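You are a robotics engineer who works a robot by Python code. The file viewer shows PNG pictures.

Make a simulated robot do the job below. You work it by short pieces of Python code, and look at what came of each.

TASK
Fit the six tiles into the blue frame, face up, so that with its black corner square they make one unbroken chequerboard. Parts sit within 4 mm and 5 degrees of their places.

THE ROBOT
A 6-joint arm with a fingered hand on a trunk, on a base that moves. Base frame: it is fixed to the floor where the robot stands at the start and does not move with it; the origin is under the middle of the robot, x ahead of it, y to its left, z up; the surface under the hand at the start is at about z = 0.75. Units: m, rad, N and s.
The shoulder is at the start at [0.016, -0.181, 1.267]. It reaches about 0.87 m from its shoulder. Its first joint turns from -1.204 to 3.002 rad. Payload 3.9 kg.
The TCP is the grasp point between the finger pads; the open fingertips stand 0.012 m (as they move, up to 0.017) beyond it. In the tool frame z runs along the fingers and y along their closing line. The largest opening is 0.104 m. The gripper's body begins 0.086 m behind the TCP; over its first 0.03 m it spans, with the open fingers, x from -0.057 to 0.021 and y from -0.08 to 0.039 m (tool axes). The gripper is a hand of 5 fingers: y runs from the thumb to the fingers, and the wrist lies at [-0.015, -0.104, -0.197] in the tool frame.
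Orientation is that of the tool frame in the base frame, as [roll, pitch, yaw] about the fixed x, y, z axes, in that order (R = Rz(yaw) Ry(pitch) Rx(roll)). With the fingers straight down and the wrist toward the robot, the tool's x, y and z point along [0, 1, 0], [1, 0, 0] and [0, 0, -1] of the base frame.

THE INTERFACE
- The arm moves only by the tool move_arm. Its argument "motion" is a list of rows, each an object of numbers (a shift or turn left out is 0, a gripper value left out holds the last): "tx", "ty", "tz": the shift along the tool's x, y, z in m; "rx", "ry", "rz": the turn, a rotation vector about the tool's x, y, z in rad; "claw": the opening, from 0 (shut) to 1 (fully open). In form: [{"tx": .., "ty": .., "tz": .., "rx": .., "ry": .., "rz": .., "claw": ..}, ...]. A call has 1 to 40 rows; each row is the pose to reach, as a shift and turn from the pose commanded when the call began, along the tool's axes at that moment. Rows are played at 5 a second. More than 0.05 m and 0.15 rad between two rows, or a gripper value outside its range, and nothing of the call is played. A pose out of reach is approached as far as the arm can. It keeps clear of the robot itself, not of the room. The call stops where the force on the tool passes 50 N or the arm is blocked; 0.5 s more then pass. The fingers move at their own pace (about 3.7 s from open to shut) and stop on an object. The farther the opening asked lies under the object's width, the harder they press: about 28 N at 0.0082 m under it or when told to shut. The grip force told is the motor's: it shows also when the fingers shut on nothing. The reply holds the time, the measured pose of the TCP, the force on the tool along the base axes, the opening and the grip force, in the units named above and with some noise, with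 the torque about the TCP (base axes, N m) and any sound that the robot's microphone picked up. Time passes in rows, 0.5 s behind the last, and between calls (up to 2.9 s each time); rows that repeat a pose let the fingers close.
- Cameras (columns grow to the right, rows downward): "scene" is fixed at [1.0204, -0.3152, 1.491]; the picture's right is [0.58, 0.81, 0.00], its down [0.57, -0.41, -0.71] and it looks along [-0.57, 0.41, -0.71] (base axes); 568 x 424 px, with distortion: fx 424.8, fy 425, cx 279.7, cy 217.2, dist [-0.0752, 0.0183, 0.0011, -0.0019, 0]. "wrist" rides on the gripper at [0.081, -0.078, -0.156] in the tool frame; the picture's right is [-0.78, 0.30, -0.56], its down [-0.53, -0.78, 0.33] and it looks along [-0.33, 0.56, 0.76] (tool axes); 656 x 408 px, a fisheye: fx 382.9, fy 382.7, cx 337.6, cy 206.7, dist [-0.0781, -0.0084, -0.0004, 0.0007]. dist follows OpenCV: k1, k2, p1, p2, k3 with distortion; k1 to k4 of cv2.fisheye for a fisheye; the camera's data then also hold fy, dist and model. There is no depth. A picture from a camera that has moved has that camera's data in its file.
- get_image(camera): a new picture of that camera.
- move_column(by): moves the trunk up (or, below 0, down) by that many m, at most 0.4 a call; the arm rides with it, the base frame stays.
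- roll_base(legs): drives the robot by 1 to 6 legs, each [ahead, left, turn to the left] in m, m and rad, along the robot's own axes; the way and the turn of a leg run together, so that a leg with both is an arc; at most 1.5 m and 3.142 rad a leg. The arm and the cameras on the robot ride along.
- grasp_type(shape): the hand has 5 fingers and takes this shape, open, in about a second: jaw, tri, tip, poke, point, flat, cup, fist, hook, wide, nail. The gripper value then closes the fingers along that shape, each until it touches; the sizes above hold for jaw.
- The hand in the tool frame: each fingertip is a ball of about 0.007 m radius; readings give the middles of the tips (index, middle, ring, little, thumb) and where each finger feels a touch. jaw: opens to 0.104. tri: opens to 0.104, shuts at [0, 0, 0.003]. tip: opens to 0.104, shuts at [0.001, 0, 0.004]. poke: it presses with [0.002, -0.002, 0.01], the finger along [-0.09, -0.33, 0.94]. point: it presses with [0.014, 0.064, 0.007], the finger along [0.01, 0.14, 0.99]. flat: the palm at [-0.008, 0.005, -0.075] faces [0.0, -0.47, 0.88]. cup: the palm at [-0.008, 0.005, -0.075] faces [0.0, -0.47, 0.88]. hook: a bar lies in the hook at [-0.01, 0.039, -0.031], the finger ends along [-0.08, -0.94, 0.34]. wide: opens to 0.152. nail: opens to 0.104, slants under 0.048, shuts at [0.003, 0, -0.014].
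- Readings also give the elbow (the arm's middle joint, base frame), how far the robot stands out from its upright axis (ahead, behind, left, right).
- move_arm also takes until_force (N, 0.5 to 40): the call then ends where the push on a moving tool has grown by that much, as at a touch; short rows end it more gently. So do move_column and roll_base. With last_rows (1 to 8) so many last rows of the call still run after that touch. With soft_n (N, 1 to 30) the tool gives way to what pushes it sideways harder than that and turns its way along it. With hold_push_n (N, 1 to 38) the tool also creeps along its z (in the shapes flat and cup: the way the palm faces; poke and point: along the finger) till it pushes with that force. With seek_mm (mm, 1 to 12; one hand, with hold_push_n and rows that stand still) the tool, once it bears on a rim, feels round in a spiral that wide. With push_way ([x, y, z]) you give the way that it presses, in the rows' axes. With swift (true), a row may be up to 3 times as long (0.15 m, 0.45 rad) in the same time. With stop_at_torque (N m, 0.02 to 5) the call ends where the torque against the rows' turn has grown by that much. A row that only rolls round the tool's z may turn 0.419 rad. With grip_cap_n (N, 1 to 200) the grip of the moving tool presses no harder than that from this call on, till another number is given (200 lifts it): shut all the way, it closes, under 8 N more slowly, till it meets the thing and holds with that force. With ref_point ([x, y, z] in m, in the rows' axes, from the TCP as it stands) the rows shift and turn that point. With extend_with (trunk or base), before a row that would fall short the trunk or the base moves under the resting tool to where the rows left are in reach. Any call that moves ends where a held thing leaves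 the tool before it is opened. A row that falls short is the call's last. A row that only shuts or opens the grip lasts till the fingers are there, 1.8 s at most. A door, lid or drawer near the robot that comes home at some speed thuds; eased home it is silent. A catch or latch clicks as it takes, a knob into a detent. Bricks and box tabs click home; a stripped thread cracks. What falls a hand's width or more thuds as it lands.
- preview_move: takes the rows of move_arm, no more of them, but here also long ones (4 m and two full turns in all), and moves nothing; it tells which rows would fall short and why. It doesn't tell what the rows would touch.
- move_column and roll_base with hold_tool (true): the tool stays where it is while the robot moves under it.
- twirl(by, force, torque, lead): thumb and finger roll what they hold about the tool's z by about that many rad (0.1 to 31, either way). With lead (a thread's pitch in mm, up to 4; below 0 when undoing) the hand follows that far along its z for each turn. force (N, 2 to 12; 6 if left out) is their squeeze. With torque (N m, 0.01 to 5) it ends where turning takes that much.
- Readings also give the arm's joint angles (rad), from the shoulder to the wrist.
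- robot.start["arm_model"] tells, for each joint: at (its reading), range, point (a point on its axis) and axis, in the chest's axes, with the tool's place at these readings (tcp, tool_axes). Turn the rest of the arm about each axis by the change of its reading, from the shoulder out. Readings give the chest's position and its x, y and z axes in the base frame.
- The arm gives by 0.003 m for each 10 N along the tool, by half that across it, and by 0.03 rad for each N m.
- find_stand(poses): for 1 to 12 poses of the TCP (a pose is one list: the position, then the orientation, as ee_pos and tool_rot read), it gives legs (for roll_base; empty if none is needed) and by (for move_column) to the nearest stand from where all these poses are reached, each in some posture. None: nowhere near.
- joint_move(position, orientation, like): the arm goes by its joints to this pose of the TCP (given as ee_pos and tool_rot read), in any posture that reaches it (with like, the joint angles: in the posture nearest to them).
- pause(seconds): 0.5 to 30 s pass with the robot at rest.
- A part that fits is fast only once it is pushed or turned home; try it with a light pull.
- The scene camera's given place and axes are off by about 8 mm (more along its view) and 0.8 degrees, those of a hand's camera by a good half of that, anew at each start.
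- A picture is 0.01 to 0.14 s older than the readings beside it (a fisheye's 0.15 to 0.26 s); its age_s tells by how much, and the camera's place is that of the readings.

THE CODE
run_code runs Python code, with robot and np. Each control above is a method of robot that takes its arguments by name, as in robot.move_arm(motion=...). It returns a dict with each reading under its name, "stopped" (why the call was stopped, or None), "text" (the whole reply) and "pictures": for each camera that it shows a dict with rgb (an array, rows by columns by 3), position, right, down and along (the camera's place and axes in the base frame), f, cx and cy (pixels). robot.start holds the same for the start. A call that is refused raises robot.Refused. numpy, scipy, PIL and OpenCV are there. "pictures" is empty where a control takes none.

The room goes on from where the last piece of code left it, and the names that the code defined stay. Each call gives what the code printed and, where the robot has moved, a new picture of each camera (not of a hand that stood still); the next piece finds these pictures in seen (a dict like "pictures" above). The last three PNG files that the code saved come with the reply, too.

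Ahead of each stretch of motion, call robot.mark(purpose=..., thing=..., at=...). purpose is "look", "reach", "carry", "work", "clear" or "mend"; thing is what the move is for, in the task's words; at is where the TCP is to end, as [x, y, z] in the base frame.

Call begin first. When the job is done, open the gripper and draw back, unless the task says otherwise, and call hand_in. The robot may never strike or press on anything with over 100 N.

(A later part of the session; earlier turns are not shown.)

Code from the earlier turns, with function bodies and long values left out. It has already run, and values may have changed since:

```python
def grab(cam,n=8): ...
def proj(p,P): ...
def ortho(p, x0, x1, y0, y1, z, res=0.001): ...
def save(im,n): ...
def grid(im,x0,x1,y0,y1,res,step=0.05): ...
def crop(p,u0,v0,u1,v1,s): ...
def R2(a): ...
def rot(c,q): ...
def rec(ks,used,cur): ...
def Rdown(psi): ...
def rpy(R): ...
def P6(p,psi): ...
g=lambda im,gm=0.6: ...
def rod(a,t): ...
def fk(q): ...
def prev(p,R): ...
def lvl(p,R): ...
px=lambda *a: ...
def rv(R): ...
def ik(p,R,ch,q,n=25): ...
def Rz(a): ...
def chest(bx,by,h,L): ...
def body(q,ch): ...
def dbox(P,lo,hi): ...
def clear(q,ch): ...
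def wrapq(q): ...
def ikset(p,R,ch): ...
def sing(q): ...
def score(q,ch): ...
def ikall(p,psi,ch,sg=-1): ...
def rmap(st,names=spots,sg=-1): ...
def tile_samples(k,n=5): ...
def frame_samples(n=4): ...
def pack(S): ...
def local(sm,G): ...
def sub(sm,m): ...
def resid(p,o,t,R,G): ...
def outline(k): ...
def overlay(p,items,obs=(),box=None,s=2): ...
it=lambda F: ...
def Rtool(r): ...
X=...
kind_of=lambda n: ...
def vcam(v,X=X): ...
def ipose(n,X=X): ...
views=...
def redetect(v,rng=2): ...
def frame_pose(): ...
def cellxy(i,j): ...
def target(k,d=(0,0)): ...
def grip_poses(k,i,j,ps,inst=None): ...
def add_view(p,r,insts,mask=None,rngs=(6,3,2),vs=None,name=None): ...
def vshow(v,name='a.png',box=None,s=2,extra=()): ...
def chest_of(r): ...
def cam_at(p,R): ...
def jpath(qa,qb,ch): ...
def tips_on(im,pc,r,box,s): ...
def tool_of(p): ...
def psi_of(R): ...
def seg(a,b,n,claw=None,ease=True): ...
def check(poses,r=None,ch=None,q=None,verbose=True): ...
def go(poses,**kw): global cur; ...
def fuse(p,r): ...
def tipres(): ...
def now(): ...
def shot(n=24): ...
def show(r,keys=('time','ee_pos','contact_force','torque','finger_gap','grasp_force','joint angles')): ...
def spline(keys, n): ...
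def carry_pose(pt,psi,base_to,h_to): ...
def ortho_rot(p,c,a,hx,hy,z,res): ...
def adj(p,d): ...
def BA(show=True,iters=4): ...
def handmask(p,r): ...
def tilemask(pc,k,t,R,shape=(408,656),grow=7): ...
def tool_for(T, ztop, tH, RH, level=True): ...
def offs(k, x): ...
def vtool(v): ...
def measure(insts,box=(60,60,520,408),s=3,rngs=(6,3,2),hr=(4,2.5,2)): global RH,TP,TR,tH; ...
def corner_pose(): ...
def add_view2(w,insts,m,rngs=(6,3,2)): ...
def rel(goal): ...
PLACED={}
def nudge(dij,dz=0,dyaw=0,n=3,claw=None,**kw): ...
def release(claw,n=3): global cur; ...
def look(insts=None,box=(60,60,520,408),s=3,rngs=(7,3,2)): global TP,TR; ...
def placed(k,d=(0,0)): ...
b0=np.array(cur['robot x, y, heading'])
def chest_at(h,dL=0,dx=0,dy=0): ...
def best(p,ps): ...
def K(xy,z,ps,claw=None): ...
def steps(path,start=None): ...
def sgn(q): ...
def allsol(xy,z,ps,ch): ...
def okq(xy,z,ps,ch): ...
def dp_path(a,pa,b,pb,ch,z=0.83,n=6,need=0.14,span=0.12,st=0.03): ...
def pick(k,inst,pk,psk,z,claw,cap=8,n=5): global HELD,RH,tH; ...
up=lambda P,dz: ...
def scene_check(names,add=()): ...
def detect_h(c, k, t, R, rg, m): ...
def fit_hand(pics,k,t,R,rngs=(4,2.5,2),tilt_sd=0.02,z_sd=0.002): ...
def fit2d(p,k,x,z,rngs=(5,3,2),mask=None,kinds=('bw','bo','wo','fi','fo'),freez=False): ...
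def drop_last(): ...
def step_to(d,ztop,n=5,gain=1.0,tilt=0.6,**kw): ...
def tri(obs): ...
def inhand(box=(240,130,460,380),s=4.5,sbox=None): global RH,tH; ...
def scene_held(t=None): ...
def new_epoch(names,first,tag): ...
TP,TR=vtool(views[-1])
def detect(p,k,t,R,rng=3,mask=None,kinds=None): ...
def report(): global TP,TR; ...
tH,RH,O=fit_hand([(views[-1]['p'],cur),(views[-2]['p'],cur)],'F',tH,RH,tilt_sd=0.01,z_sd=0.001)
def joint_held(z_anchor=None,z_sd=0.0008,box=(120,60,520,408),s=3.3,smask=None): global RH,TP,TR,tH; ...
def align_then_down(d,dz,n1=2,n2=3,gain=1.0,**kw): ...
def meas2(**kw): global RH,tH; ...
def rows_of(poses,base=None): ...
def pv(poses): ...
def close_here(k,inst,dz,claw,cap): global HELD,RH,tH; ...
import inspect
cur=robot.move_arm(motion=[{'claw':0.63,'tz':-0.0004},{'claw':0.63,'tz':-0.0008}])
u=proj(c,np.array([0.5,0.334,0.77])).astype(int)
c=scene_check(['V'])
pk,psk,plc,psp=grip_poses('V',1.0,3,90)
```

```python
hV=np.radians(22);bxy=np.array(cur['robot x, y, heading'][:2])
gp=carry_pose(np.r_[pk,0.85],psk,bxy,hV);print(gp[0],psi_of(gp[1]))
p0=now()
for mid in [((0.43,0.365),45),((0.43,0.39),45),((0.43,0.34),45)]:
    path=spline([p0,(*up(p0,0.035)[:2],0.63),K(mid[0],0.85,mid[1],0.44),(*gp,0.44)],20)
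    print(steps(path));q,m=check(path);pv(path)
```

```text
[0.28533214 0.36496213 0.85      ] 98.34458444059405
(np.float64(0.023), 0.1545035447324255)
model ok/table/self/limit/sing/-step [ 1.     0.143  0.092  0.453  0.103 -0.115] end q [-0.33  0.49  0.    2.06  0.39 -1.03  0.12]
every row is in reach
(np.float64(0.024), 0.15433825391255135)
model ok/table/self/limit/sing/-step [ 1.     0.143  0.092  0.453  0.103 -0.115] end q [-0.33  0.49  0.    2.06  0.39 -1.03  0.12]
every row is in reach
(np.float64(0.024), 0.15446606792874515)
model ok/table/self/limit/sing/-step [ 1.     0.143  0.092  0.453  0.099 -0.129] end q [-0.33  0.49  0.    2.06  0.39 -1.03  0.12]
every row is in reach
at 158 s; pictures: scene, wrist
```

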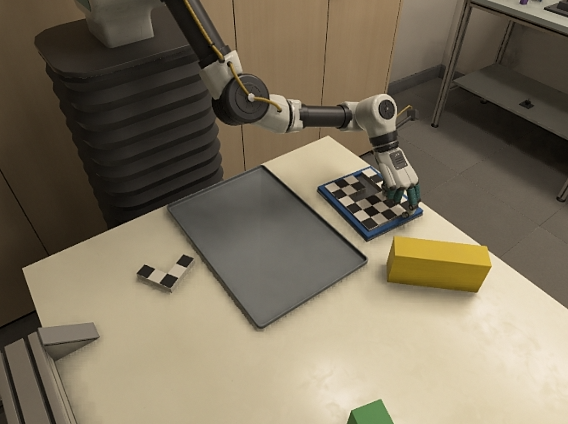

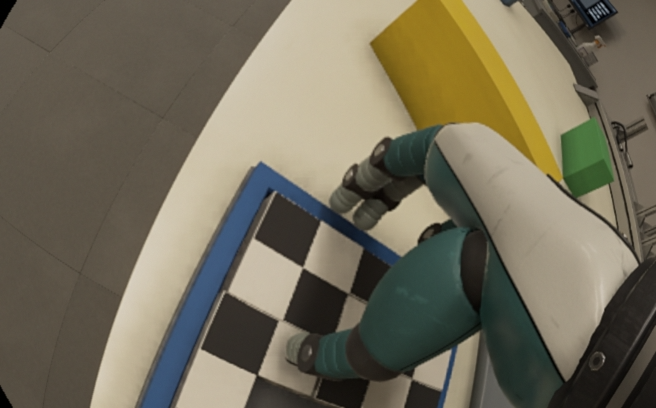

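```python
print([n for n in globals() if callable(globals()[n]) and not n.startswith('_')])
c=adj(grab('scene',4),X['scene'])
from scipy.optimize import least_squares as lsq
for uv in [(98,340),(45,355),(75,420)]:
    s=lsq(lambda x:proj(c,np.r_[x,0.75])-uv,[0.6,-0.3]);print(uv,s.x.round(3))
ch=chest_at(22,0.01);sc,q=okq(pk,0.767,psk,ch);P_,r_=body(q,ch);print(np.c_[P_,r_].round(3))
```

```text
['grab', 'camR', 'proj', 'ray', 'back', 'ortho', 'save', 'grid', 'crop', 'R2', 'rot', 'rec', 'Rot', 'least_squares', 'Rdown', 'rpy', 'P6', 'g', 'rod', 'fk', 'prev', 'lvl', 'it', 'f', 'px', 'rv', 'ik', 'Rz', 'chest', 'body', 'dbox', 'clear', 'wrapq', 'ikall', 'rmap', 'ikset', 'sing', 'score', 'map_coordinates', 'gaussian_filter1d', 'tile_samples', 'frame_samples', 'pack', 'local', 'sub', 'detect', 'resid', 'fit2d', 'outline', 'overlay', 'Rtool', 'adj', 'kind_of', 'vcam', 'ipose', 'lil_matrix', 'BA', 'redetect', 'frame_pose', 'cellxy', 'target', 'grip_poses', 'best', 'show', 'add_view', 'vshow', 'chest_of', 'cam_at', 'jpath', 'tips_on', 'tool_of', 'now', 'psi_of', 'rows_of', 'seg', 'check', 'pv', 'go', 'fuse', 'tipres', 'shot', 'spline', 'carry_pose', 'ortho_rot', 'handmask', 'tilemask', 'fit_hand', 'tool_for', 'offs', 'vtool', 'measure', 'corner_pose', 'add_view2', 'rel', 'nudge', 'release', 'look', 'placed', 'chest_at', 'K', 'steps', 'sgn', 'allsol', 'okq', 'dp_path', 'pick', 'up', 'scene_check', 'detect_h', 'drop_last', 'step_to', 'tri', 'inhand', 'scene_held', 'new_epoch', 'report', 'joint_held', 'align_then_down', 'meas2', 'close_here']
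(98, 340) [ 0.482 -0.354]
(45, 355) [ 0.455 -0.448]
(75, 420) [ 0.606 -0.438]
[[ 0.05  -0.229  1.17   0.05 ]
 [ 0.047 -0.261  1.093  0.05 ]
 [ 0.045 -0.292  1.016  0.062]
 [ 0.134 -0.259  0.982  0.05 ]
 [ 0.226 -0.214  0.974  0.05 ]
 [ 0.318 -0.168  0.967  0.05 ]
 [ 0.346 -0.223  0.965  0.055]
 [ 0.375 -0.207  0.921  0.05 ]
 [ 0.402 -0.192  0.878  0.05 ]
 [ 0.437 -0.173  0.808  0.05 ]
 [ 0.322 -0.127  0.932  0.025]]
at 158 s; pictures: none, as the robot has not moved
```

```python
robot.mark(purpose='reach',thing='V-shaped tile',at=[round(float(pk[0]),3),round(float(pk[1]),3),0.767])
p0=now();path=spline([p0,(*up(p0,0.035)[:2],0.63),K((0.43,0.365),0.85,45,0.44),(*gp,0.44)],22)
print(steps(path));go(path)
c=scene_check(['V']+list(PLACED.values()));u=proj(c,np.array([0.5,0.334,0.77])).astype(int)
save(overlay(c,[],[],(u[0]-80,u[1]-60,u[0]+80,u[1]+60),6),'b.png')
```

```text
(np.float64(0.021), 0.13992179306414818)
stopped: None | time 163.2 | ee_pos [0.2862, 0.3643, 0.8516] | contact_force [0.7, -0.5, 0.0] | torque [0.0, 0.0, -0.02] | finger_gap 0.0462 | grasp_force 0.0 | joint angles [-0.335, 0.492, 0.0, 2.073, 0.391, -1.037, 0.12]
   joints allow a turn about the tool's z of [1.047, -1.745]
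  tool [0.2855 0.3649 0.8509] psi 98.48 err mm [ 0.2 -0.1  0.9] mrad [1.3 0.5 2.4]
scene V [0.1 0.1 1.5] 74 0.07
scene L12 [0.  0.1 3.5] 90 0.11
scene U22 [-0.1  0.1 -2.2] 91 0.11
scene J28 [-0.2  0.  -0.2] 64 0.05
scene F37 [-1.3  0.3  0. ] 105 0.12
scene P45 [-0.5  0.2 -3.5] 69 0.08
at 163 s; pictures: scene, wrist, b.png
```

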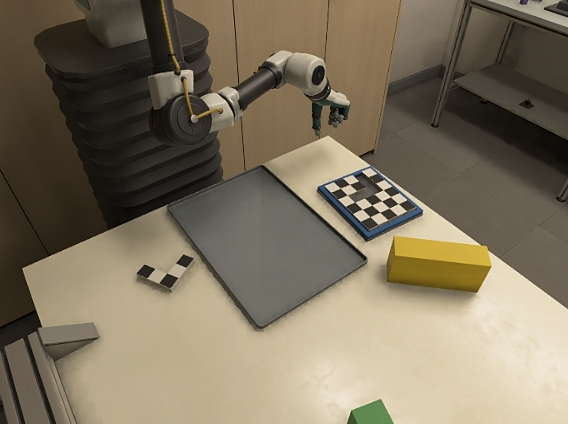

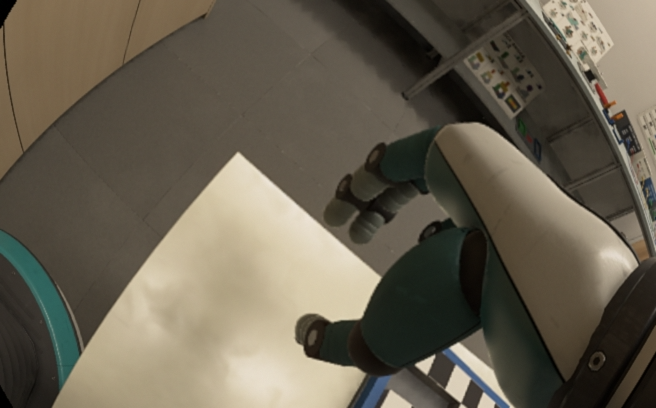

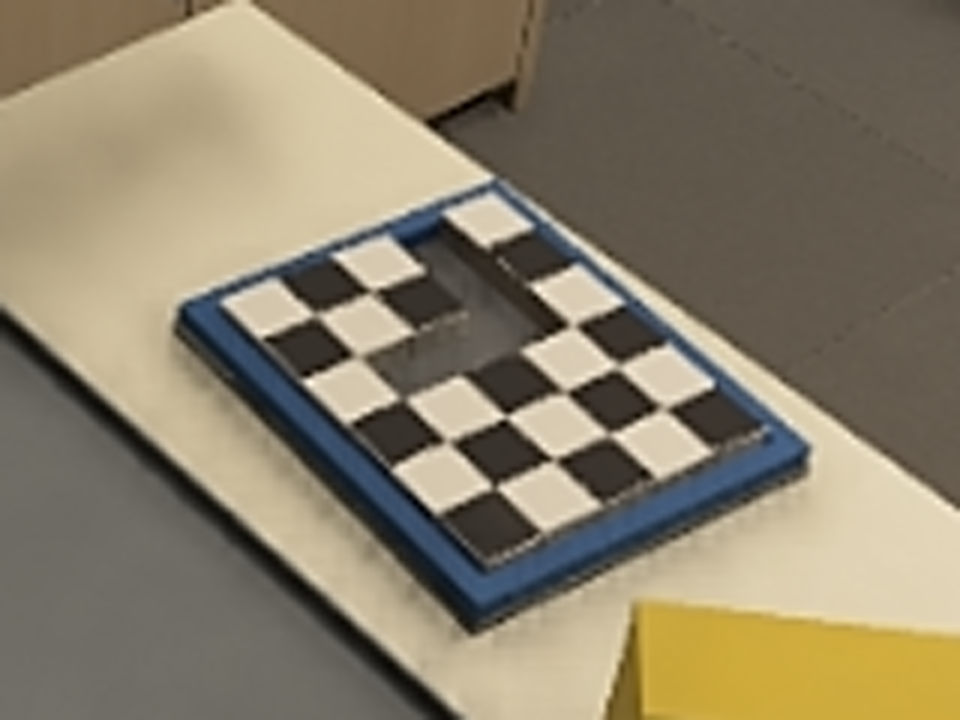

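```python
new_epoch(['F37'],45,'old')
X['F37']=X['F37']+[-0.0012,0.0002,0]
views[45]['obs'].pop('F37',None);views[45]['obs'].pop('U22',None)
c=scene_check(['F37'],add=['fr','V']+list(PLACED.values()));BA()
for k_,n_ in PLACED.items():print(k_,offs(k_,X[n_]))
cur=robot.roll_base(legs=[[0,0,float(hV-cur['robot x, y, heading'][2])]]);print(cur['text'])
c=scene_check(['V'])
```

```text
scene F37 [-0.1  0.1 -0. ] 105 0.12
scene [ 0.47  1.71 17.59  6.16 -0.68  0.03  1.39 -0.45 -0.22] +- [1.1 1.  3.2 3.  2.1 0.6 3.3 1.  1.3]
wrist [-0.43  3.67  7.01 -1.3   7.87 -6.51  0.06  0.85 -0.04] +- [0.3 0.2 0.4 1.3 1.4 0.7 0.9 0.4 0.5]
zt [766.04] +- [0.4]
ztray [769.73] +- [0.5]
zfr [766.2] +- [0.4]
zin [772.05] +- [0.4]
a [30.04] +- [0.]
bw [-0.09] +- [0.]
bo [-1.15] +- [0.]
wo [-0.37] +- [0.]
th [15.77] +- [0.1]
fi [0.65] +- [0.1]
fo [12.17] +- [0.1]
rim [10.24] +- [0.1]
V [ 443.59 -184.85 2078.43] +- [0.3 0.3 3. ]
L [ 696.11 -270.66 2180.17] +- [0.4 0.4 1.6]
F [ 800.15  -16.41 2210.74] +- [0.4 0.3 2.6]
U [398.94 128.79 133.99] +- [0.2 0.2 3. ]
P [ 271.28  126.45 2406.46] +- [0.3 0.3 1.7]
J [ 286.12  288.17 -844.74] +- [0.3 0.2 1.8]
fr [500.36 334.26 -93.96] +- [0.2 0.2 0.9]
v0 [-0.67 -0.59  0.31  0.37  0.26 -0.56] +- [0.4 0.4 0.5 1.1 1.  0.8]
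v2 [-0.77 -0.03  0.29 -0.77  0.07  0.09] +- [0.5 0.4 0.5 1.1 1.2 0.8]
v3 [ 1.68 -0.52  0.11 -2.35 -0.06  1.14] +- [0.4 0.4 0.3 1.2 1.4 1. ]
v4 [ 0.04  0.15  0.34  0.24  0.09 -0.7 ] +- [0.4 0.3 0.4 1.5 1.5 1.3]
v5 [-0.16 -0.38 -0.18 -0.12 -0.19  0.42] +- [0.4 0.3 0.3 1.5 1.5 1.4]
v6 [-0.08 -0.02 -0.6  -0.42  0.29  0.09] +- [0.4 0.4 0.4 1.4 1.3 0.9]
v7 [-0.86  0.5  -0.02  0.23  0.33  0.45] +- [0.3 0.3 0.5 1.5 1.4 1.2]
v8 [-0.36 -0.36 -0.06 -0.13 -0.25  0.71] +- [0.2 0.3 0.3 1.5 1.4 1.2]
v9 [ 0.56 -0.44  0.54 -0.13 -0.51 -0.19] +- [0.2 0.3 0.3 1.5 1.4 1.3]
v10 [-0.03 -0.56  0.31 -0.09 -0.44 -0.42] +- [0.2 0.3 0.3 1.5 1.4 1.3]
v11 [-0.83 -1.1  -0.53 -0.12 -0.21 -0.43] +- [0.2 0.3 0.3 1.5 1.4 1.3]
L12 [ 520.32  393.47 3054.46] +- [0.2 0.2 1.1]
v12 [-0.51 -0.44 -0.22 -0.25  0.82 -1.75] +- [0.2 0.2 0.2 1.4 1.1 1. ]
v13 [-0.09  0.62  1.01  0.83 -0.02 -0.43] +- [0.4 0.4 0.6 1.4 1.4 1.1]
Ub [339.38  50.99 244.26] +- [0.3 0.3 2.9]
v15 [-0.25  1.1  -0.41  0.85  0.42 -0.34] +- [0.3 0.3 0.3 1.4 1.4 1.2]
v16 [-1.04  0.68 -1.39 -0.38  0.13 -0.01] +- [0.3 0.2 0.2 1.1 1.  0.7]
# [569.37 267.75 -93.96] +- [0.3 0.3 1.3]
v17 [-0.32 -0.53  0.31  0.3   0.35 -1.89] +- [0.2 0.2 0.2 1.1 1.  0.7]
v18 [ 0.63  0.24  0.07 -0.45  0.7  -0.75] +- [0.2 0.2 0.2 1.1 1.  0.7]
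v19 [ 0.72  0.22 -0.94  0.12 -0.96 -1.59] +- [0.3 0.2 0.2 1.1 1.  0.7]
v20 [ 0.72  0.13 -0.76  0.33 -0.93 -1.19] +- [0.3 0.2 0.2 1.1 1.  0.7]
v21 [-0.82  0.58 -0.04  0.02  0.13  0.5 ] +- [0.3 0.2 0.2 1.1 1.  0.8]
U22 [ 479.18  275.71 3050.87] +- [0.2 0.2 3.4]
v22 [-0.03  0.5  -0.03  0.42  0.62 -0.03] +- [0.2 0.2 0.2 1.1 0.9 0.7]
v23 [-0.38 -0.74 -0.99 -0.4  -0.31  0.84] +- [0.3 0.3 0.3 1.4 1.5 1.3]
v24 [ 0.12 -0.2  -0.94  0.44  0.08 -0.45] +- [0.2 0.2 0.2 1.3 1.1 1. ]
v25 [ 1.34  1.    1.22  0.85  0.03 -0.46] +- [0.2 0.2 0.2 1.3 1.1 1.1]
v26 [ 0.42 -0.06  0.78  0.64  0.29  0.25] +- [0.2 0.2 0.2 1.2 1.2 1. ]
v27 [ 0.69  0.19 -0.53  1.19  1.   -0.74] +- [0.2 0.2 0.2 1.2 1.2 1. ]
J28 [ 425.09  340.87 4623.61] +- [0.4 0.3 8.5]
v28 [ 0.52  0.24 -0.7   1.07  1.21 -0.53] +- [0.2 0.2 0.2 1.2 1.2 1. ]
v30 [-0.52 -0.33 -0.7   0.13  0.16 -0.37] +- [0.4 0.3 0.6 1.5 1.5 1.4]
v31 [-0.21  0.78 -0.26  0.33  0.03  0.01] +- [0.5 0.3 0.5 1.5 1.5 1.5]
v32 [-0.38  0.21  1.01 -0.23  0.2   1.32] +- [0.2 0.2 0.2 1.2 1.2 0.9]
v33 [ 0.66 -0.47  0.43  0.03  0.29  0.67] +- [0.2 0.2 0.2 1.2 1.2 0.9]
v34 [-0.51 -0.53 -0.39 -0.44  0.33  1.07] +- [0.2 0.2 0.2 1.3 1.2 1. ]
v35 [-0.93 -0.2  -1.01  0.25  0.08  1.05] +- [0.2 0.2 0.2 1.2 1.1 0.9]
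v36 [ 0.08  0.48  0.41 -0.27 -0.3   2.34] +- [0.2 0.2 0.2 1.2 1.1 0.9]
F37 [ 541.24  300.39 1470.31] +- [0.3 0.3 8.7]
v37 [-0.51  0.42  0.12  0.4   0.63  0.17] +- [0.2 0.2 0.2 1.2 1.1 0.9]
v39 [0.21 0.05 1.73 0.21 0.71 0.19] +- [0.3 0.3 0.4 1.5 1.5 1.4]
v40 [ 0.06 -0.21 -0.21  0.21  0.14  0.24] +- [0.3 0.3 0.4 1.4 1.5 1.4]
v41 [ 0.13 -0.24  0.44 -0.9  -0.28  0.06] +- [0.2 0.2 0.3 1.3 1.5 1. ]
U22_a [ 479.93  275.47 3047.65] +- [0.2 0.2 1.8]
J28_a [ 425.18  341.07 4618.16] +- [0.2 0.2 2.3]
v42 [ 0.95 -0.25  0.53 -0.47  0.05 -0.14] +- [0.2 0.2 0.3 1.4 1.5 1. ]
v43 [ 0.45 -0.81  0.68  0.02  0.16  0.69] +- [0.2 0.2 0.3 1.4 1.5 1. ]
v44 [-0.04  0.95 -0.    0.02  0.02  0.62] +- [0.2 0.2 0.3 1.4 1.5 1. ]
P45 [ 576.72  356.46 4625.39] +- [0.2 0.2 2.9]
v45 [ 0.37 -0.08 -0.29 -0.45 -0.1   0.23] +- [0.2 0.2 0.2 1.3 1.4 1.2]
F37_old [ 542.53  300.09 1470.32] +- [0.2 0.2 2.7]
None {'V': (74, 0.07), 'L12': (88, 0.12), 'U22': (90, 0.11), 'J28': (60, 0.06), 'F37': (105, 0.13), 'P45': (69, 0.09)}
L [-0.66  0.49  0.39]
U [-0.62 -0.2   0.19]
J [-0.35 -0.45  0.3 ]
F [-1.15  0.16 -0.37]
P [-1.2  -0.86  0.4 ]
time: 166.5
ee_pos: [0.4263, -0.1616, 0.852]
tool_rot: [3.139, 0.0, 2.076]
contact_force: [0.0, -0.3, 0.4]
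torque: [0.01, 0.02, 0.01]
finger_gap: 0.0462
grasp_force: 0.0
shape: tri
fingertips: [[0.0083, 0.0292, 0.0038], [-0.0085, 0.0301, 0.0033], [-0.0254, -0.0071, -0.056], [-0.0364, -0.0082, -0.0606], [-0.0003, -0.0306, 0.0039]]
joint angles: [-0.335, 0.494, 0.0, 2.072, 0.391, -1.035, 0.12]
elbow: [0.0499, -0.3339, 1.0382]
trunk travel left (down, up): [-0.426, 0.031]
robot x, y, heading: [-0.0222, 0.003, 0.38]
stands out: [0.423, 0.3, 0.287, 0.411]
chest position: [-0.0486, -0.015, 1.3221]
chest axes: [[0.9291, 0.3699, -0.0025], [-0.3699, 0.9291, 0.0029], [0.0034, -0.0018, 1.0]]
stops so far: 1
scene V [0.1 0.  1.2] 70 0.06
at 166 s; pictures: scene, wrist
```

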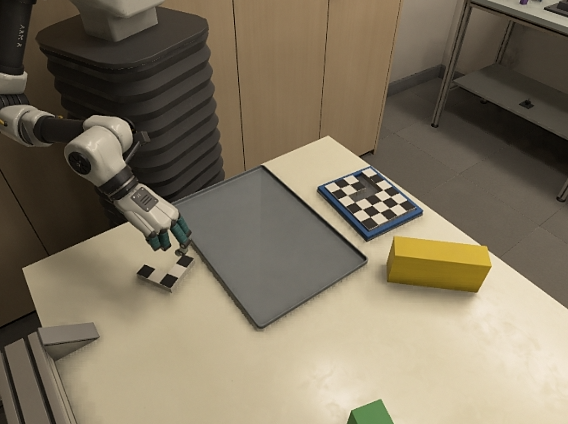

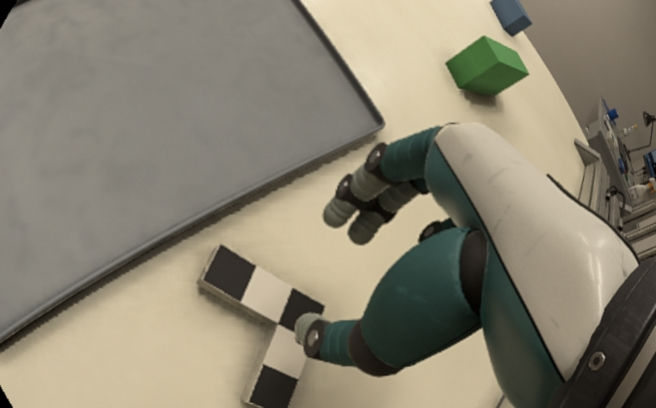

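```python
pk,psk,plc,psp=grip_poses('V',1.0,3,90)
path=seg(now(),K(pk,0.786,psk)[:2],6,0.44);check(path);go(path)
v=look(['V'],box=(150,130,480,408),s=3.2)
pk,psk,plc,psp=grip_poses('V',1.0,3,90);print(TP,psi_of(TR),pk,psk)
```

```text
model ok/table/self/limit/sing/-step [ 1.     0.124  0.066  0.467  0.119 -0.048] end q [-0.28  0.37  0.    1.86  0.37 -0.91 -0.04]
stopped: None | time 168.6 | ee_pos [0.4292, -0.1613, 0.7848] | contact_force [1.0, -0.6, 0.1] | torque [0.0, 0.0, 0.0] | finger_gap 0.0462 | grasp_force 0.1 | joint angles [-0.293, 0.374, 0.0, 1.861, 0.37, -0.899, -0.028]
   joints allow a turn about the tool's z of [1.047, -2.094]
  tool [ 0.4294 -0.1609  0.7849] psi 29.05 err mm [ 0.4 -2.3 -1.1] mrad [ 0.2 -1.7 -0.7]
V shift [ 1.7 -2.3 -1.7] 45 0.22
fr [500.35 334.26 -93.68] +- [0.2 0.2 0.9]
v47 [-0.95  1.71 -0.97  0.25  0.1  -0.21] +- [0.3 0.3 0.4 1.5 1.5 1.4]
v47 {'V': (46, 0.13)}
  placed L [-0.67  0.5   0.39]
  placed U [-0.62 -0.2   0.19]
  placed J [-0.34 -0.45  0.3 ]
  placed F [-1.15  0.15 -0.38]
  placed P [-1.2  -0.86  0.4 ]
[ 0.42841331 -0.15919401  0.78395079] 29.033700051349637 [ 0.429143   -0.15883688] 29.13376506629342
at 169 s; pictures: scene, wrist, a.png
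```

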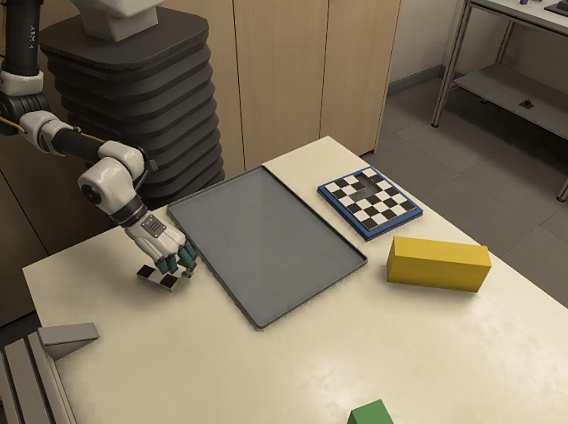

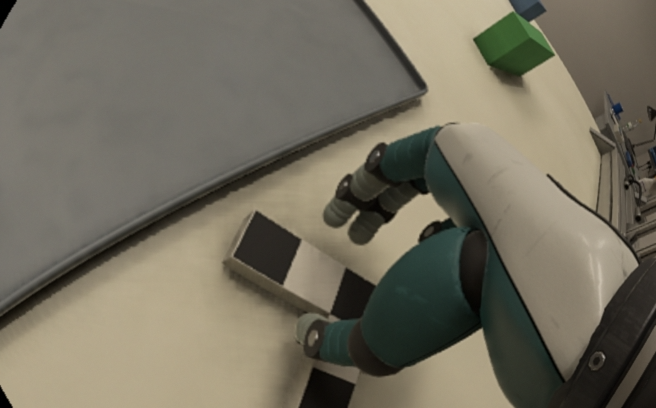

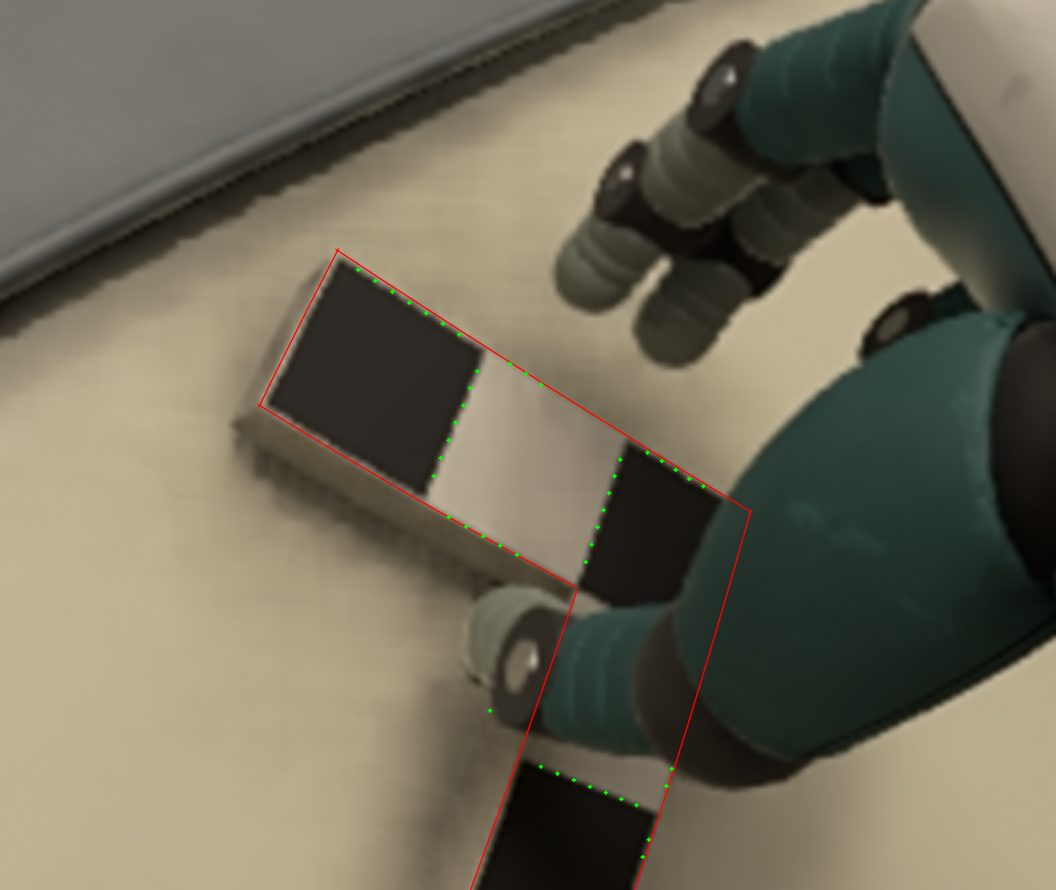

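```python
goal=rel(K(pk,0.7672,psk)[:2]);go(seg(now(),goal,4,0.44))
v=look(['V'],box=(150,130,480,408),s=3.2)
pk,psk,plc,psp=grip_poses('V',1.0,3,90);print(TP,psi_of(TR),pk,psk)
```

```text
stopped: None | time 169.7 | ee_pos [0.4307, -0.1603, 0.7696] | contact_force [0.0, 0.1, 1.2] | torque [-0.03, 0.0, 0.02] | finger_gap 0.0462 | grasp_force 0.2 | joint angles [-0.276, 0.347, 0.0, 1.803, 0.37, -0.864, -0.061]
   joints allow a turn about the tool's z of [1.047, -2.094]
  tool [ 0.4301 -0.1592  0.7688] psi 29.01 err mm [-0.   1.3  0.7] mrad [ 0.3 -1.2 -2.3]
V shift [-0.4  1.   8.4] 47 0.38
fr [500.36 334.26 -93.64] +- [0.2 0.2 0.9]
v48 [-0.42 -0.43  1.54  0.16 -0.23 -0.23] +- [0.3 0.3 0.4 1.4 1.5 1.4]
v48 {'V': (47, 0.11)}
  placed L [-0.67  0.49  0.39]
  placed U [-0.61 -0.2   0.19]
  placed J [-0.34 -0.45  0.31]
  placed F [-1.15  0.15 -0.38]
  placed P [-1.2  -0.86  0.4 ]
[ 0.42967529 -0.15966445  0.77037883] 29.001909541859817 [ 0.42917242 -0.15877942] 29.177891093729272
at 170 s; pictures: scene, wrist, a.png
```

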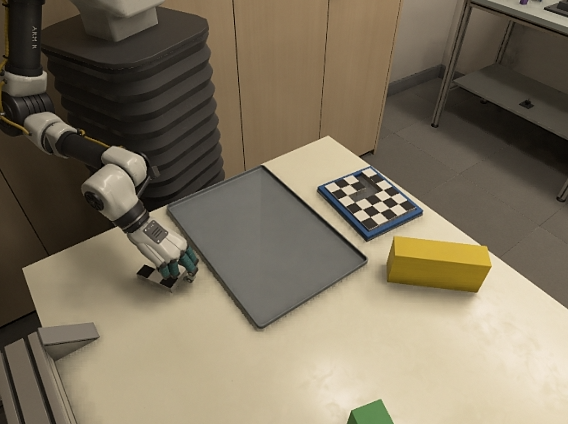

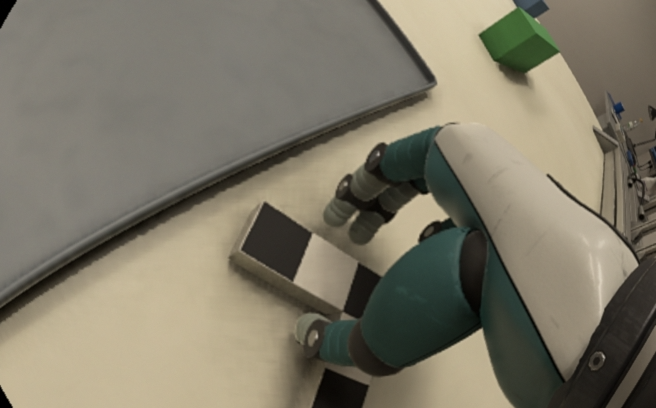

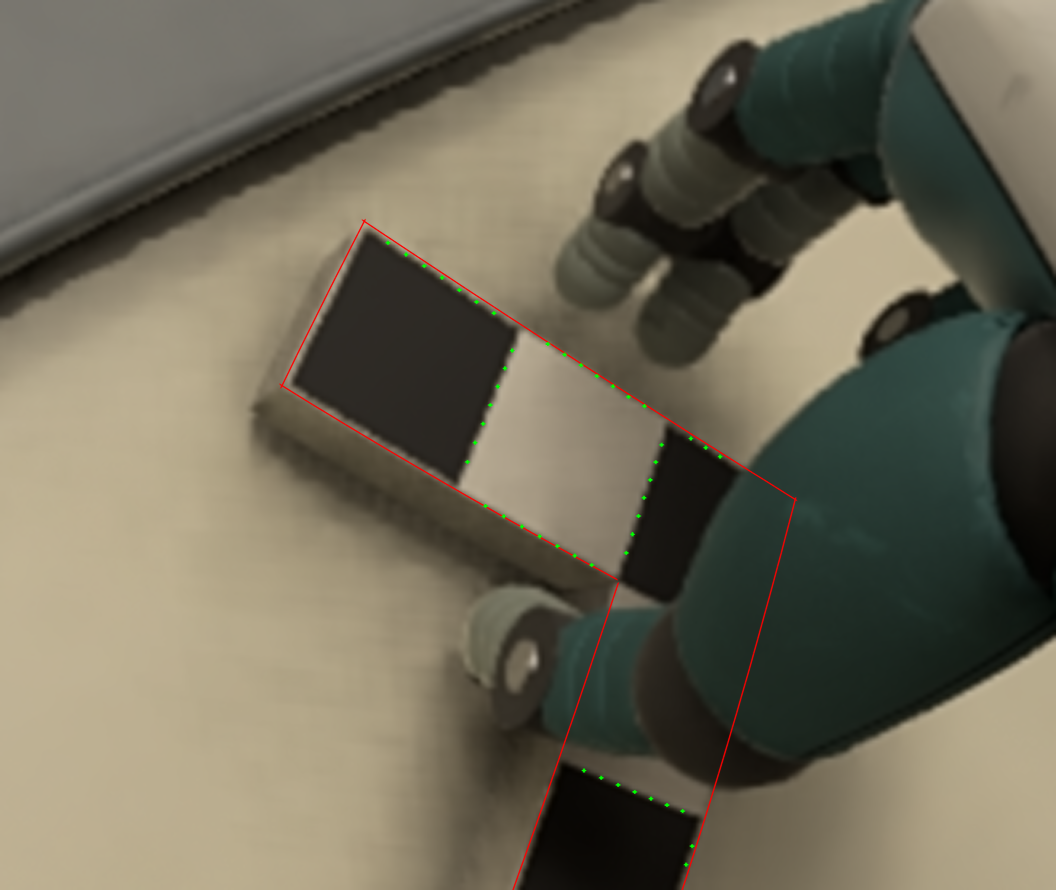

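```python
close_here('V','V',-3.5,0.42,11);print(tH,cur.get('touch'))
```

```text
stopped: None | time 171.8 | ee_pos [0.4293, -0.1592, 0.7646] | contact_force [0.2, 0.9, 0.8] | torque [0.0, -0.01, -0.01] | finger_gap 0.025 | grasp_force 11.2 | joint angles [-0.278, 0.344, 0.0, 1.794, 0.368, -0.855, -0.068]
   mean force [0.13, 0.04, -0.14]
   touch [[0.0089, 0.0136, 0.0047], [-0.0083, 0.0136, 0.0035], None, None, [-0.0001, -0.0153, 0.0031]]
   joints allow a turn about the tool's z of [1.047, -2.269]
  tool [ 0.4288 -0.1585  0.7644] psi 29.03 err mm [-1.3  0.7 -0.9] mrad [ 0.7 -0.4  0.3]
[[0.0096, 0.0191, 0.0047], [-0.008, 0.0191, 0.004], [-0.0246, -0.0069, -0.0615], [-0.036, -0.0085, -0.0675], [0.0003, -0.0217, 0.003]]
V in hand: centre [-12.43 -18.47  -0.79] yaw -0.93 normal mrad [1.2 5.5] n 47 res 0.07
[-0.03015855 -0.00015373 -0.00070937] [[0.0089, 0.0136, 0.0047], [-0.0083, 0.0136, 0.0035], None, None, [-0.0001, -0.0153, 0.0031]]
at 172 s; pictures: scene, wrist, a.png
```

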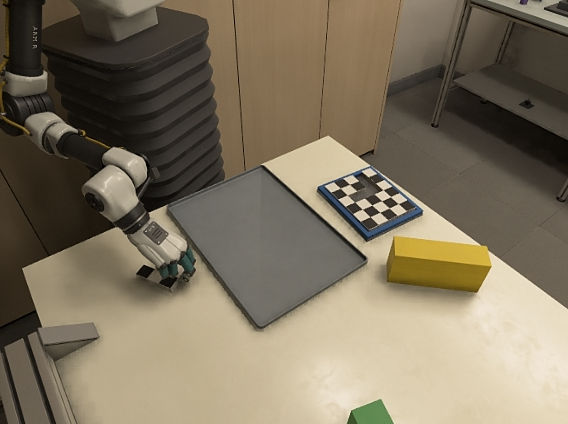

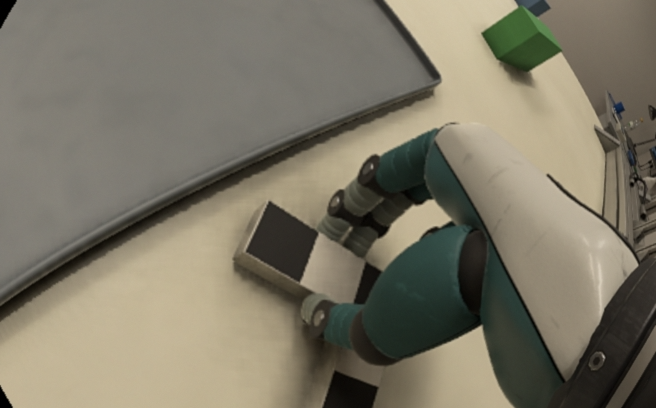

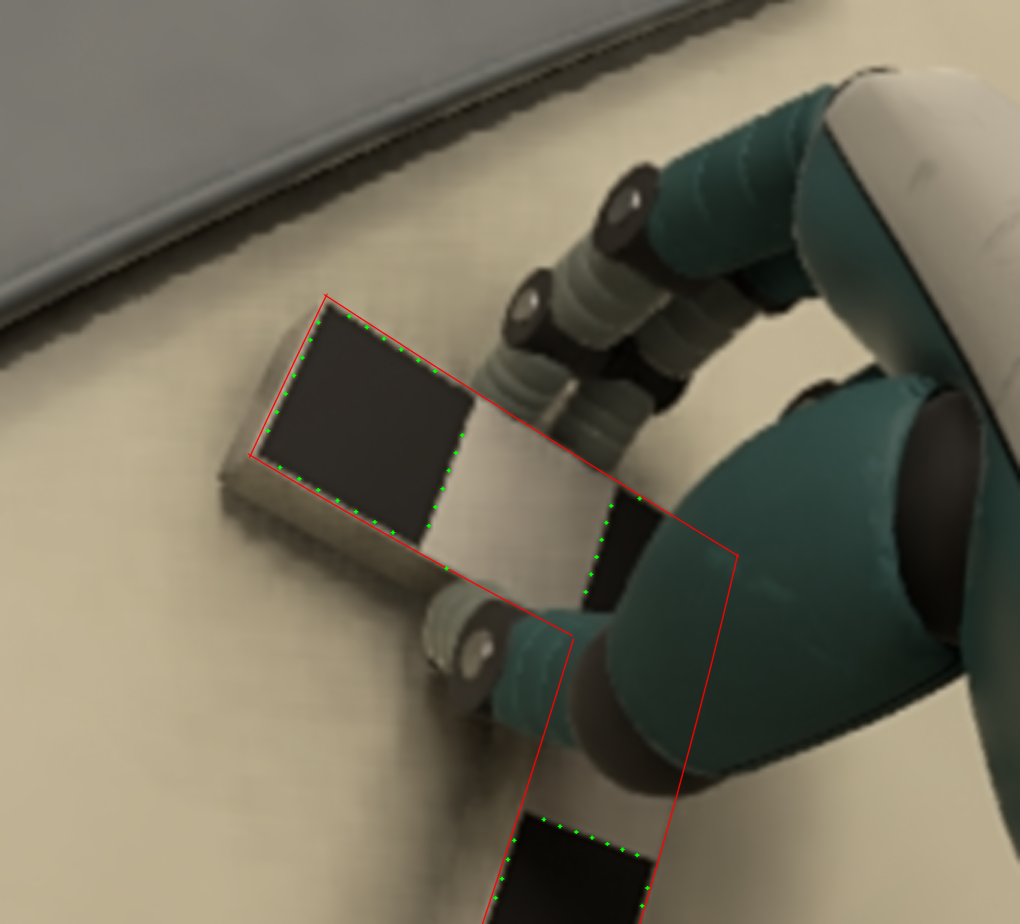

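```python
robot.mark(purpose='carry',thing='V-shaped tile',at=[round(float(plc[0]),3),round(float(plc[1]),3),0.784])
p0=now();go(seg(p0,up(p0,0.025),4));inhand(box=(200,150,460,408),s=4)
```

```text
stopped: None | time 172.9 | ee_pos [0.4295, -0.1601, 0.7912] | contact_force [-0.1, -1.0, 0.1] | torque [-0.02, -0.03, -0.01] | finger_gap 0.0249 | grasp_force 11.4 | joint angles [-0.295, 0.377, 0.0, 1.88, 0.368, -0.915, -0.017]
   touch [[0.0085, 0.0136, 0.0045], [-0.0082, 0.0138, 0.0049], None, None, [0.0008, -0.0151, 0.0022]]
   joints allow a turn about the tool's z of [1.047, -1.92]
  tool [ 0.4288 -0.1593  0.7911] psi 29.06 err mm [ 0.  -0.8  1.7] mrad [-0.6 -0.2  0.5]
V in hand: centre [-12.17 -18.55  -0.84] yaw -0.69 normal mrad [12.8  4.5] n 47 res 0.08
at 173 s; pictures: scene, wrist, a.png, b.png
```

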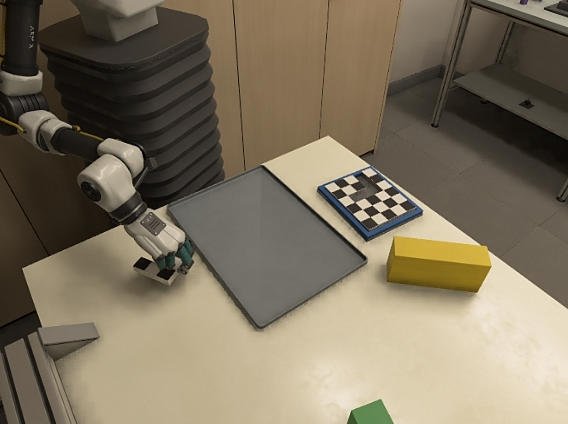

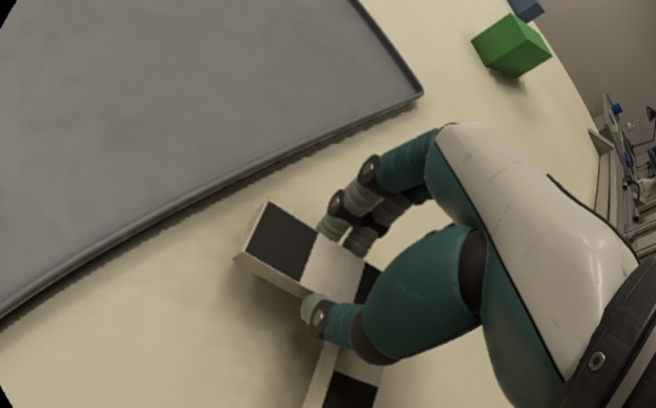

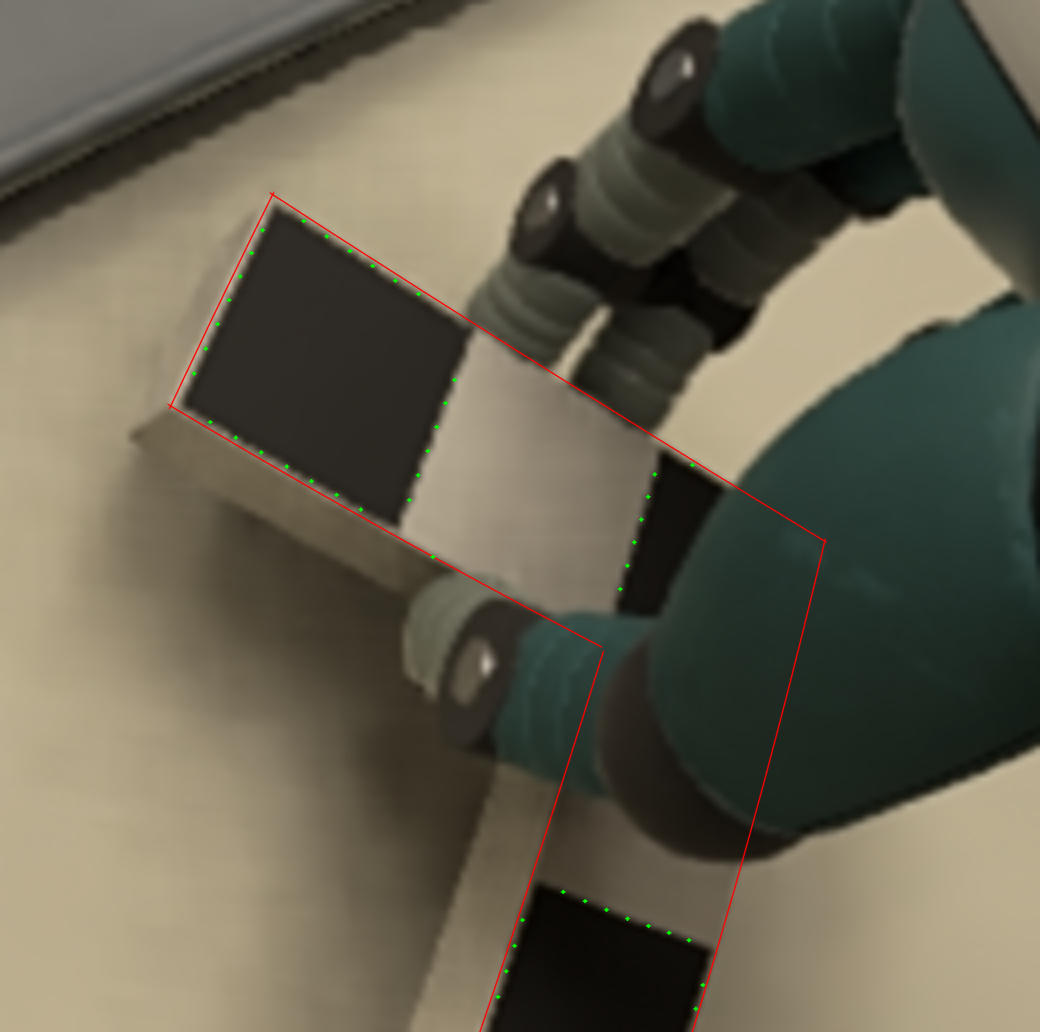

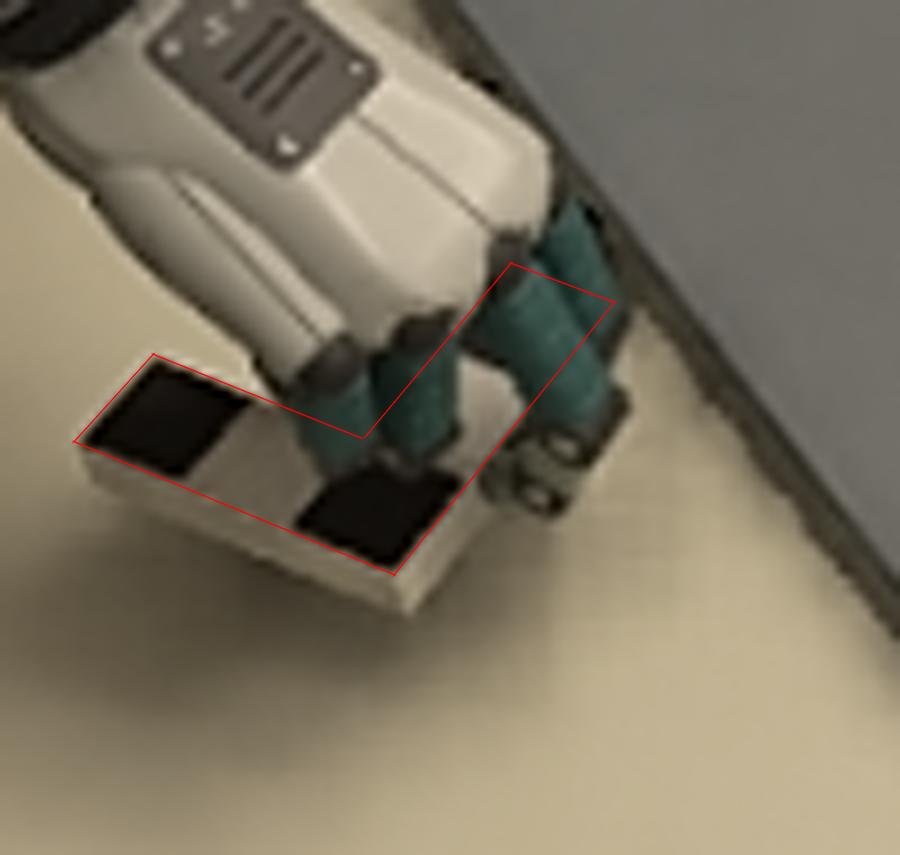

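```python
hP=np.radians(74);bxy=np.array([-0.022,0.0005])
g1=tool_for(target('V',np.array([-0.6,0.1])/1000),0.85,tH,RH,False);print(g1[0],psi_of(g1[1]))
gp=carry_pose(g1[0],psi_of(g1[1]),bxy,hP);print(gp[0],psi_of(gp[1]))
p0=now();path=spline([p0,K(p0[0][:2]*0.7+gp[0][:2]*0.3,0.835,30),gp],8);print(steps(path));q,m=check(path)
if m[0] and m[4]>0.04 and pv(path):
    go(path)
    cur=robot.roll_base(legs=[[0,0,float(hP-cur['robot x, y, heading'][2])]]);print(cur['text'])
```

```text
[0.45784108 0.36919706 0.84915654] 83.94983895494703
[ 0.56355769 -0.14928282  0.84915654] 31.836826728944473
(np.float64(0.023), 0.0076404296392363165)
model ok/table/self/limit/sing/-step [ 1.     0.142  0.074  0.601  0.128 -0.078] end q [ 0.15  0.42  0.    1.59  0.54 -1.1  -0.18]
every row is in reach
stopped: None | time 175.6 | ee_pos [0.5641, -0.1505, 0.8473] | contact_force [-0.3, -0.4, -0.1] | torque [0.0, -0.01, 0.0] | finger_gap 0.0249 | grasp_force 10.9 | joint angles [0.148, 0.422, 0.0, 1.597, 0.534, -1.107, -0.187]
   touch [[0.0089, 0.0142, 0.0039], [-0.0078, 0.0145, 0.0039], None, None, [0.0012, -0.0146, 0.0032]]
   joints allow a turn about the tool's z of [2.793, -1.571]
  tool [ 0.5641 -0.1499  0.8473] psi 32.11 err mm [ 0.6 -0.6 -1.9] mrad [-1.8  3.8  4.8]
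time: 178.4
ee_pos: [0.4603, 0.3652, 0.8468]
tool_rot: [-3.135, 0.0, 3.031]
contact_force: [0.8, -0.1, -0.5]
torque: [-0.02, 0.01, -0.04]
finger_gap: 0.0249
grasp_force: 11.3
shape: tri
fingertips: [[0.0096, 0.0191, 0.0047], [-0.008, 0.0191, 0.004], [-0.0245, -0.0044, -0.065], [-0.0368, -0.0058, -0.0699], [0.0009, -0.0211, 0.0029]]
touch: [[0.009, 0.0138, 0.0036], [-0.0082, 0.0139, 0.0033], -, -, [0.0008, -0.0153, 0.0035]]
joint angles: [0.148, 0.422, 0.0, 1.599, 0.534, -1.108, -0.187]
elbow: [0.3087, -0.0104, 1.0296]
trunk travel left (down, up): [-0.426, 0.031]
robot x, y, heading: [-0.0249, 0.0015, 1.279]
stands out: [0.549, 0.323, 0.293, 0.429]
chest position: [-0.0259, -0.0278, 1.3226]
chest axes: [[0.2876, 0.9577, -0.0037], [-0.9577, 0.2876, 0.0031], [0.004, 0.0027, 1.0]]
stops so far: 1
at 178 s; pictures: scene, wrist
```

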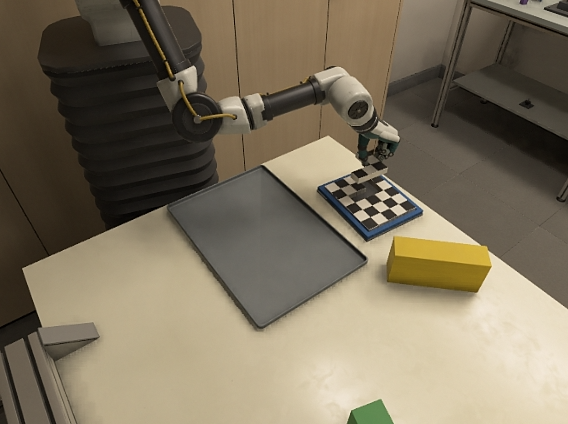

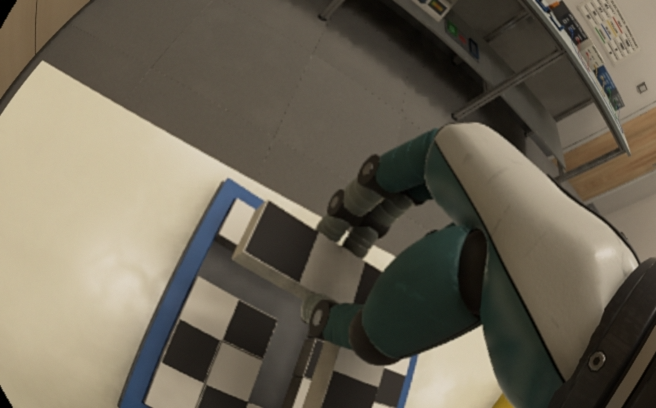

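```python
g1=tool_for(target('V',np.array([-0.6,0.1])/1000),0.801,tH,RH,False)
p0=now();path=spline([p0,up(g1,0.02),g1],6);q,m=check(path);go(path)
meas2()
```

```text
model ok/table/self/limit/sing/-step [ 1.     0.138  0.067  0.77   0.124 -0.03 ] end q [ 0.17  0.37  0.    1.44  0.53 -0.98 -0.28]
stopped: None | time 180.8 | ee_pos [0.4587, 0.3703, 0.7995] | contact_force [0.2, 0.8, -0.4] | torque [0.02, 0.01, -0.02] | finger_gap 0.025 | grasp_force 11.3 | joint angles [0.169, 0.365, 0.0, 1.442, 0.524, -0.988, -0.279]
   touch [[0.0093, 0.0144, 0.0041], [-0.009, 0.0147, 0.004], None, None, [0.0006, -0.0152, 0.0031]]
   joints allow a turn about the tool's z of [2.443, -1.222]
  tool [0.4579 0.3708 0.7998] psi 83.89 err mm [ 0.1  1.6 -0.4] mrad [ 2.5 -0.3 -1.1]
V in hand: centre [-12.05 -18.74  -0.83] yaw -0.21 normal mrad [-4.4  9. ] n 50 res 0.09
fr shift [0.1 0.4 2.7] 20 0.1
L12 shift [ 0.1 -0.5 -3.6] 19 0.06
U22 shift [ 1.7  1.9 60.8] 10 0.31
J28 shift [-0.   0.  -7.1] 53 0.1
F37 shift [ 0.1  0.2 -2.7] 17 0.19
P45 shift [0.1 0.  5.2] 24 0.08
fr [500.36 334.26 -93.69] +- [0.2 0.2 0.9]
v49 [-0.19  0.    0.09 -0.29 -0.37 -0.58] +- [0.2 0.2 0.2 1.4 1.1 1. ]
v49 {'fr': (18, 0.24), 'L12': (20, 0.08), 'U22': (10, 0.23), 'J28': (53, 0.1), 'F37': (17, 0.12), 'P45': (24, 0.12)}
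joint: n 50 55 res 0.07 0.08 sd [0.1 0.1 0.1 3.4 3.6 2.1] in hand [-12.1 -18.7  -0.8]
  placed L [-0.67  0.47  0.4 ]
  placed U [-0.55 -0.24  0.22]
  placed J [-0.66 -0.46 -0.04]
  placed F [-1.15  0.24 -0.39]
  placed P [-1.18 -0.86  0.44]
held offset [-1.01  1.51 -0.56] top z 0.8007 tilt mrad [4.7 6.7]
at 181 s; pictures: scene, wrist, b.png, a.png
```

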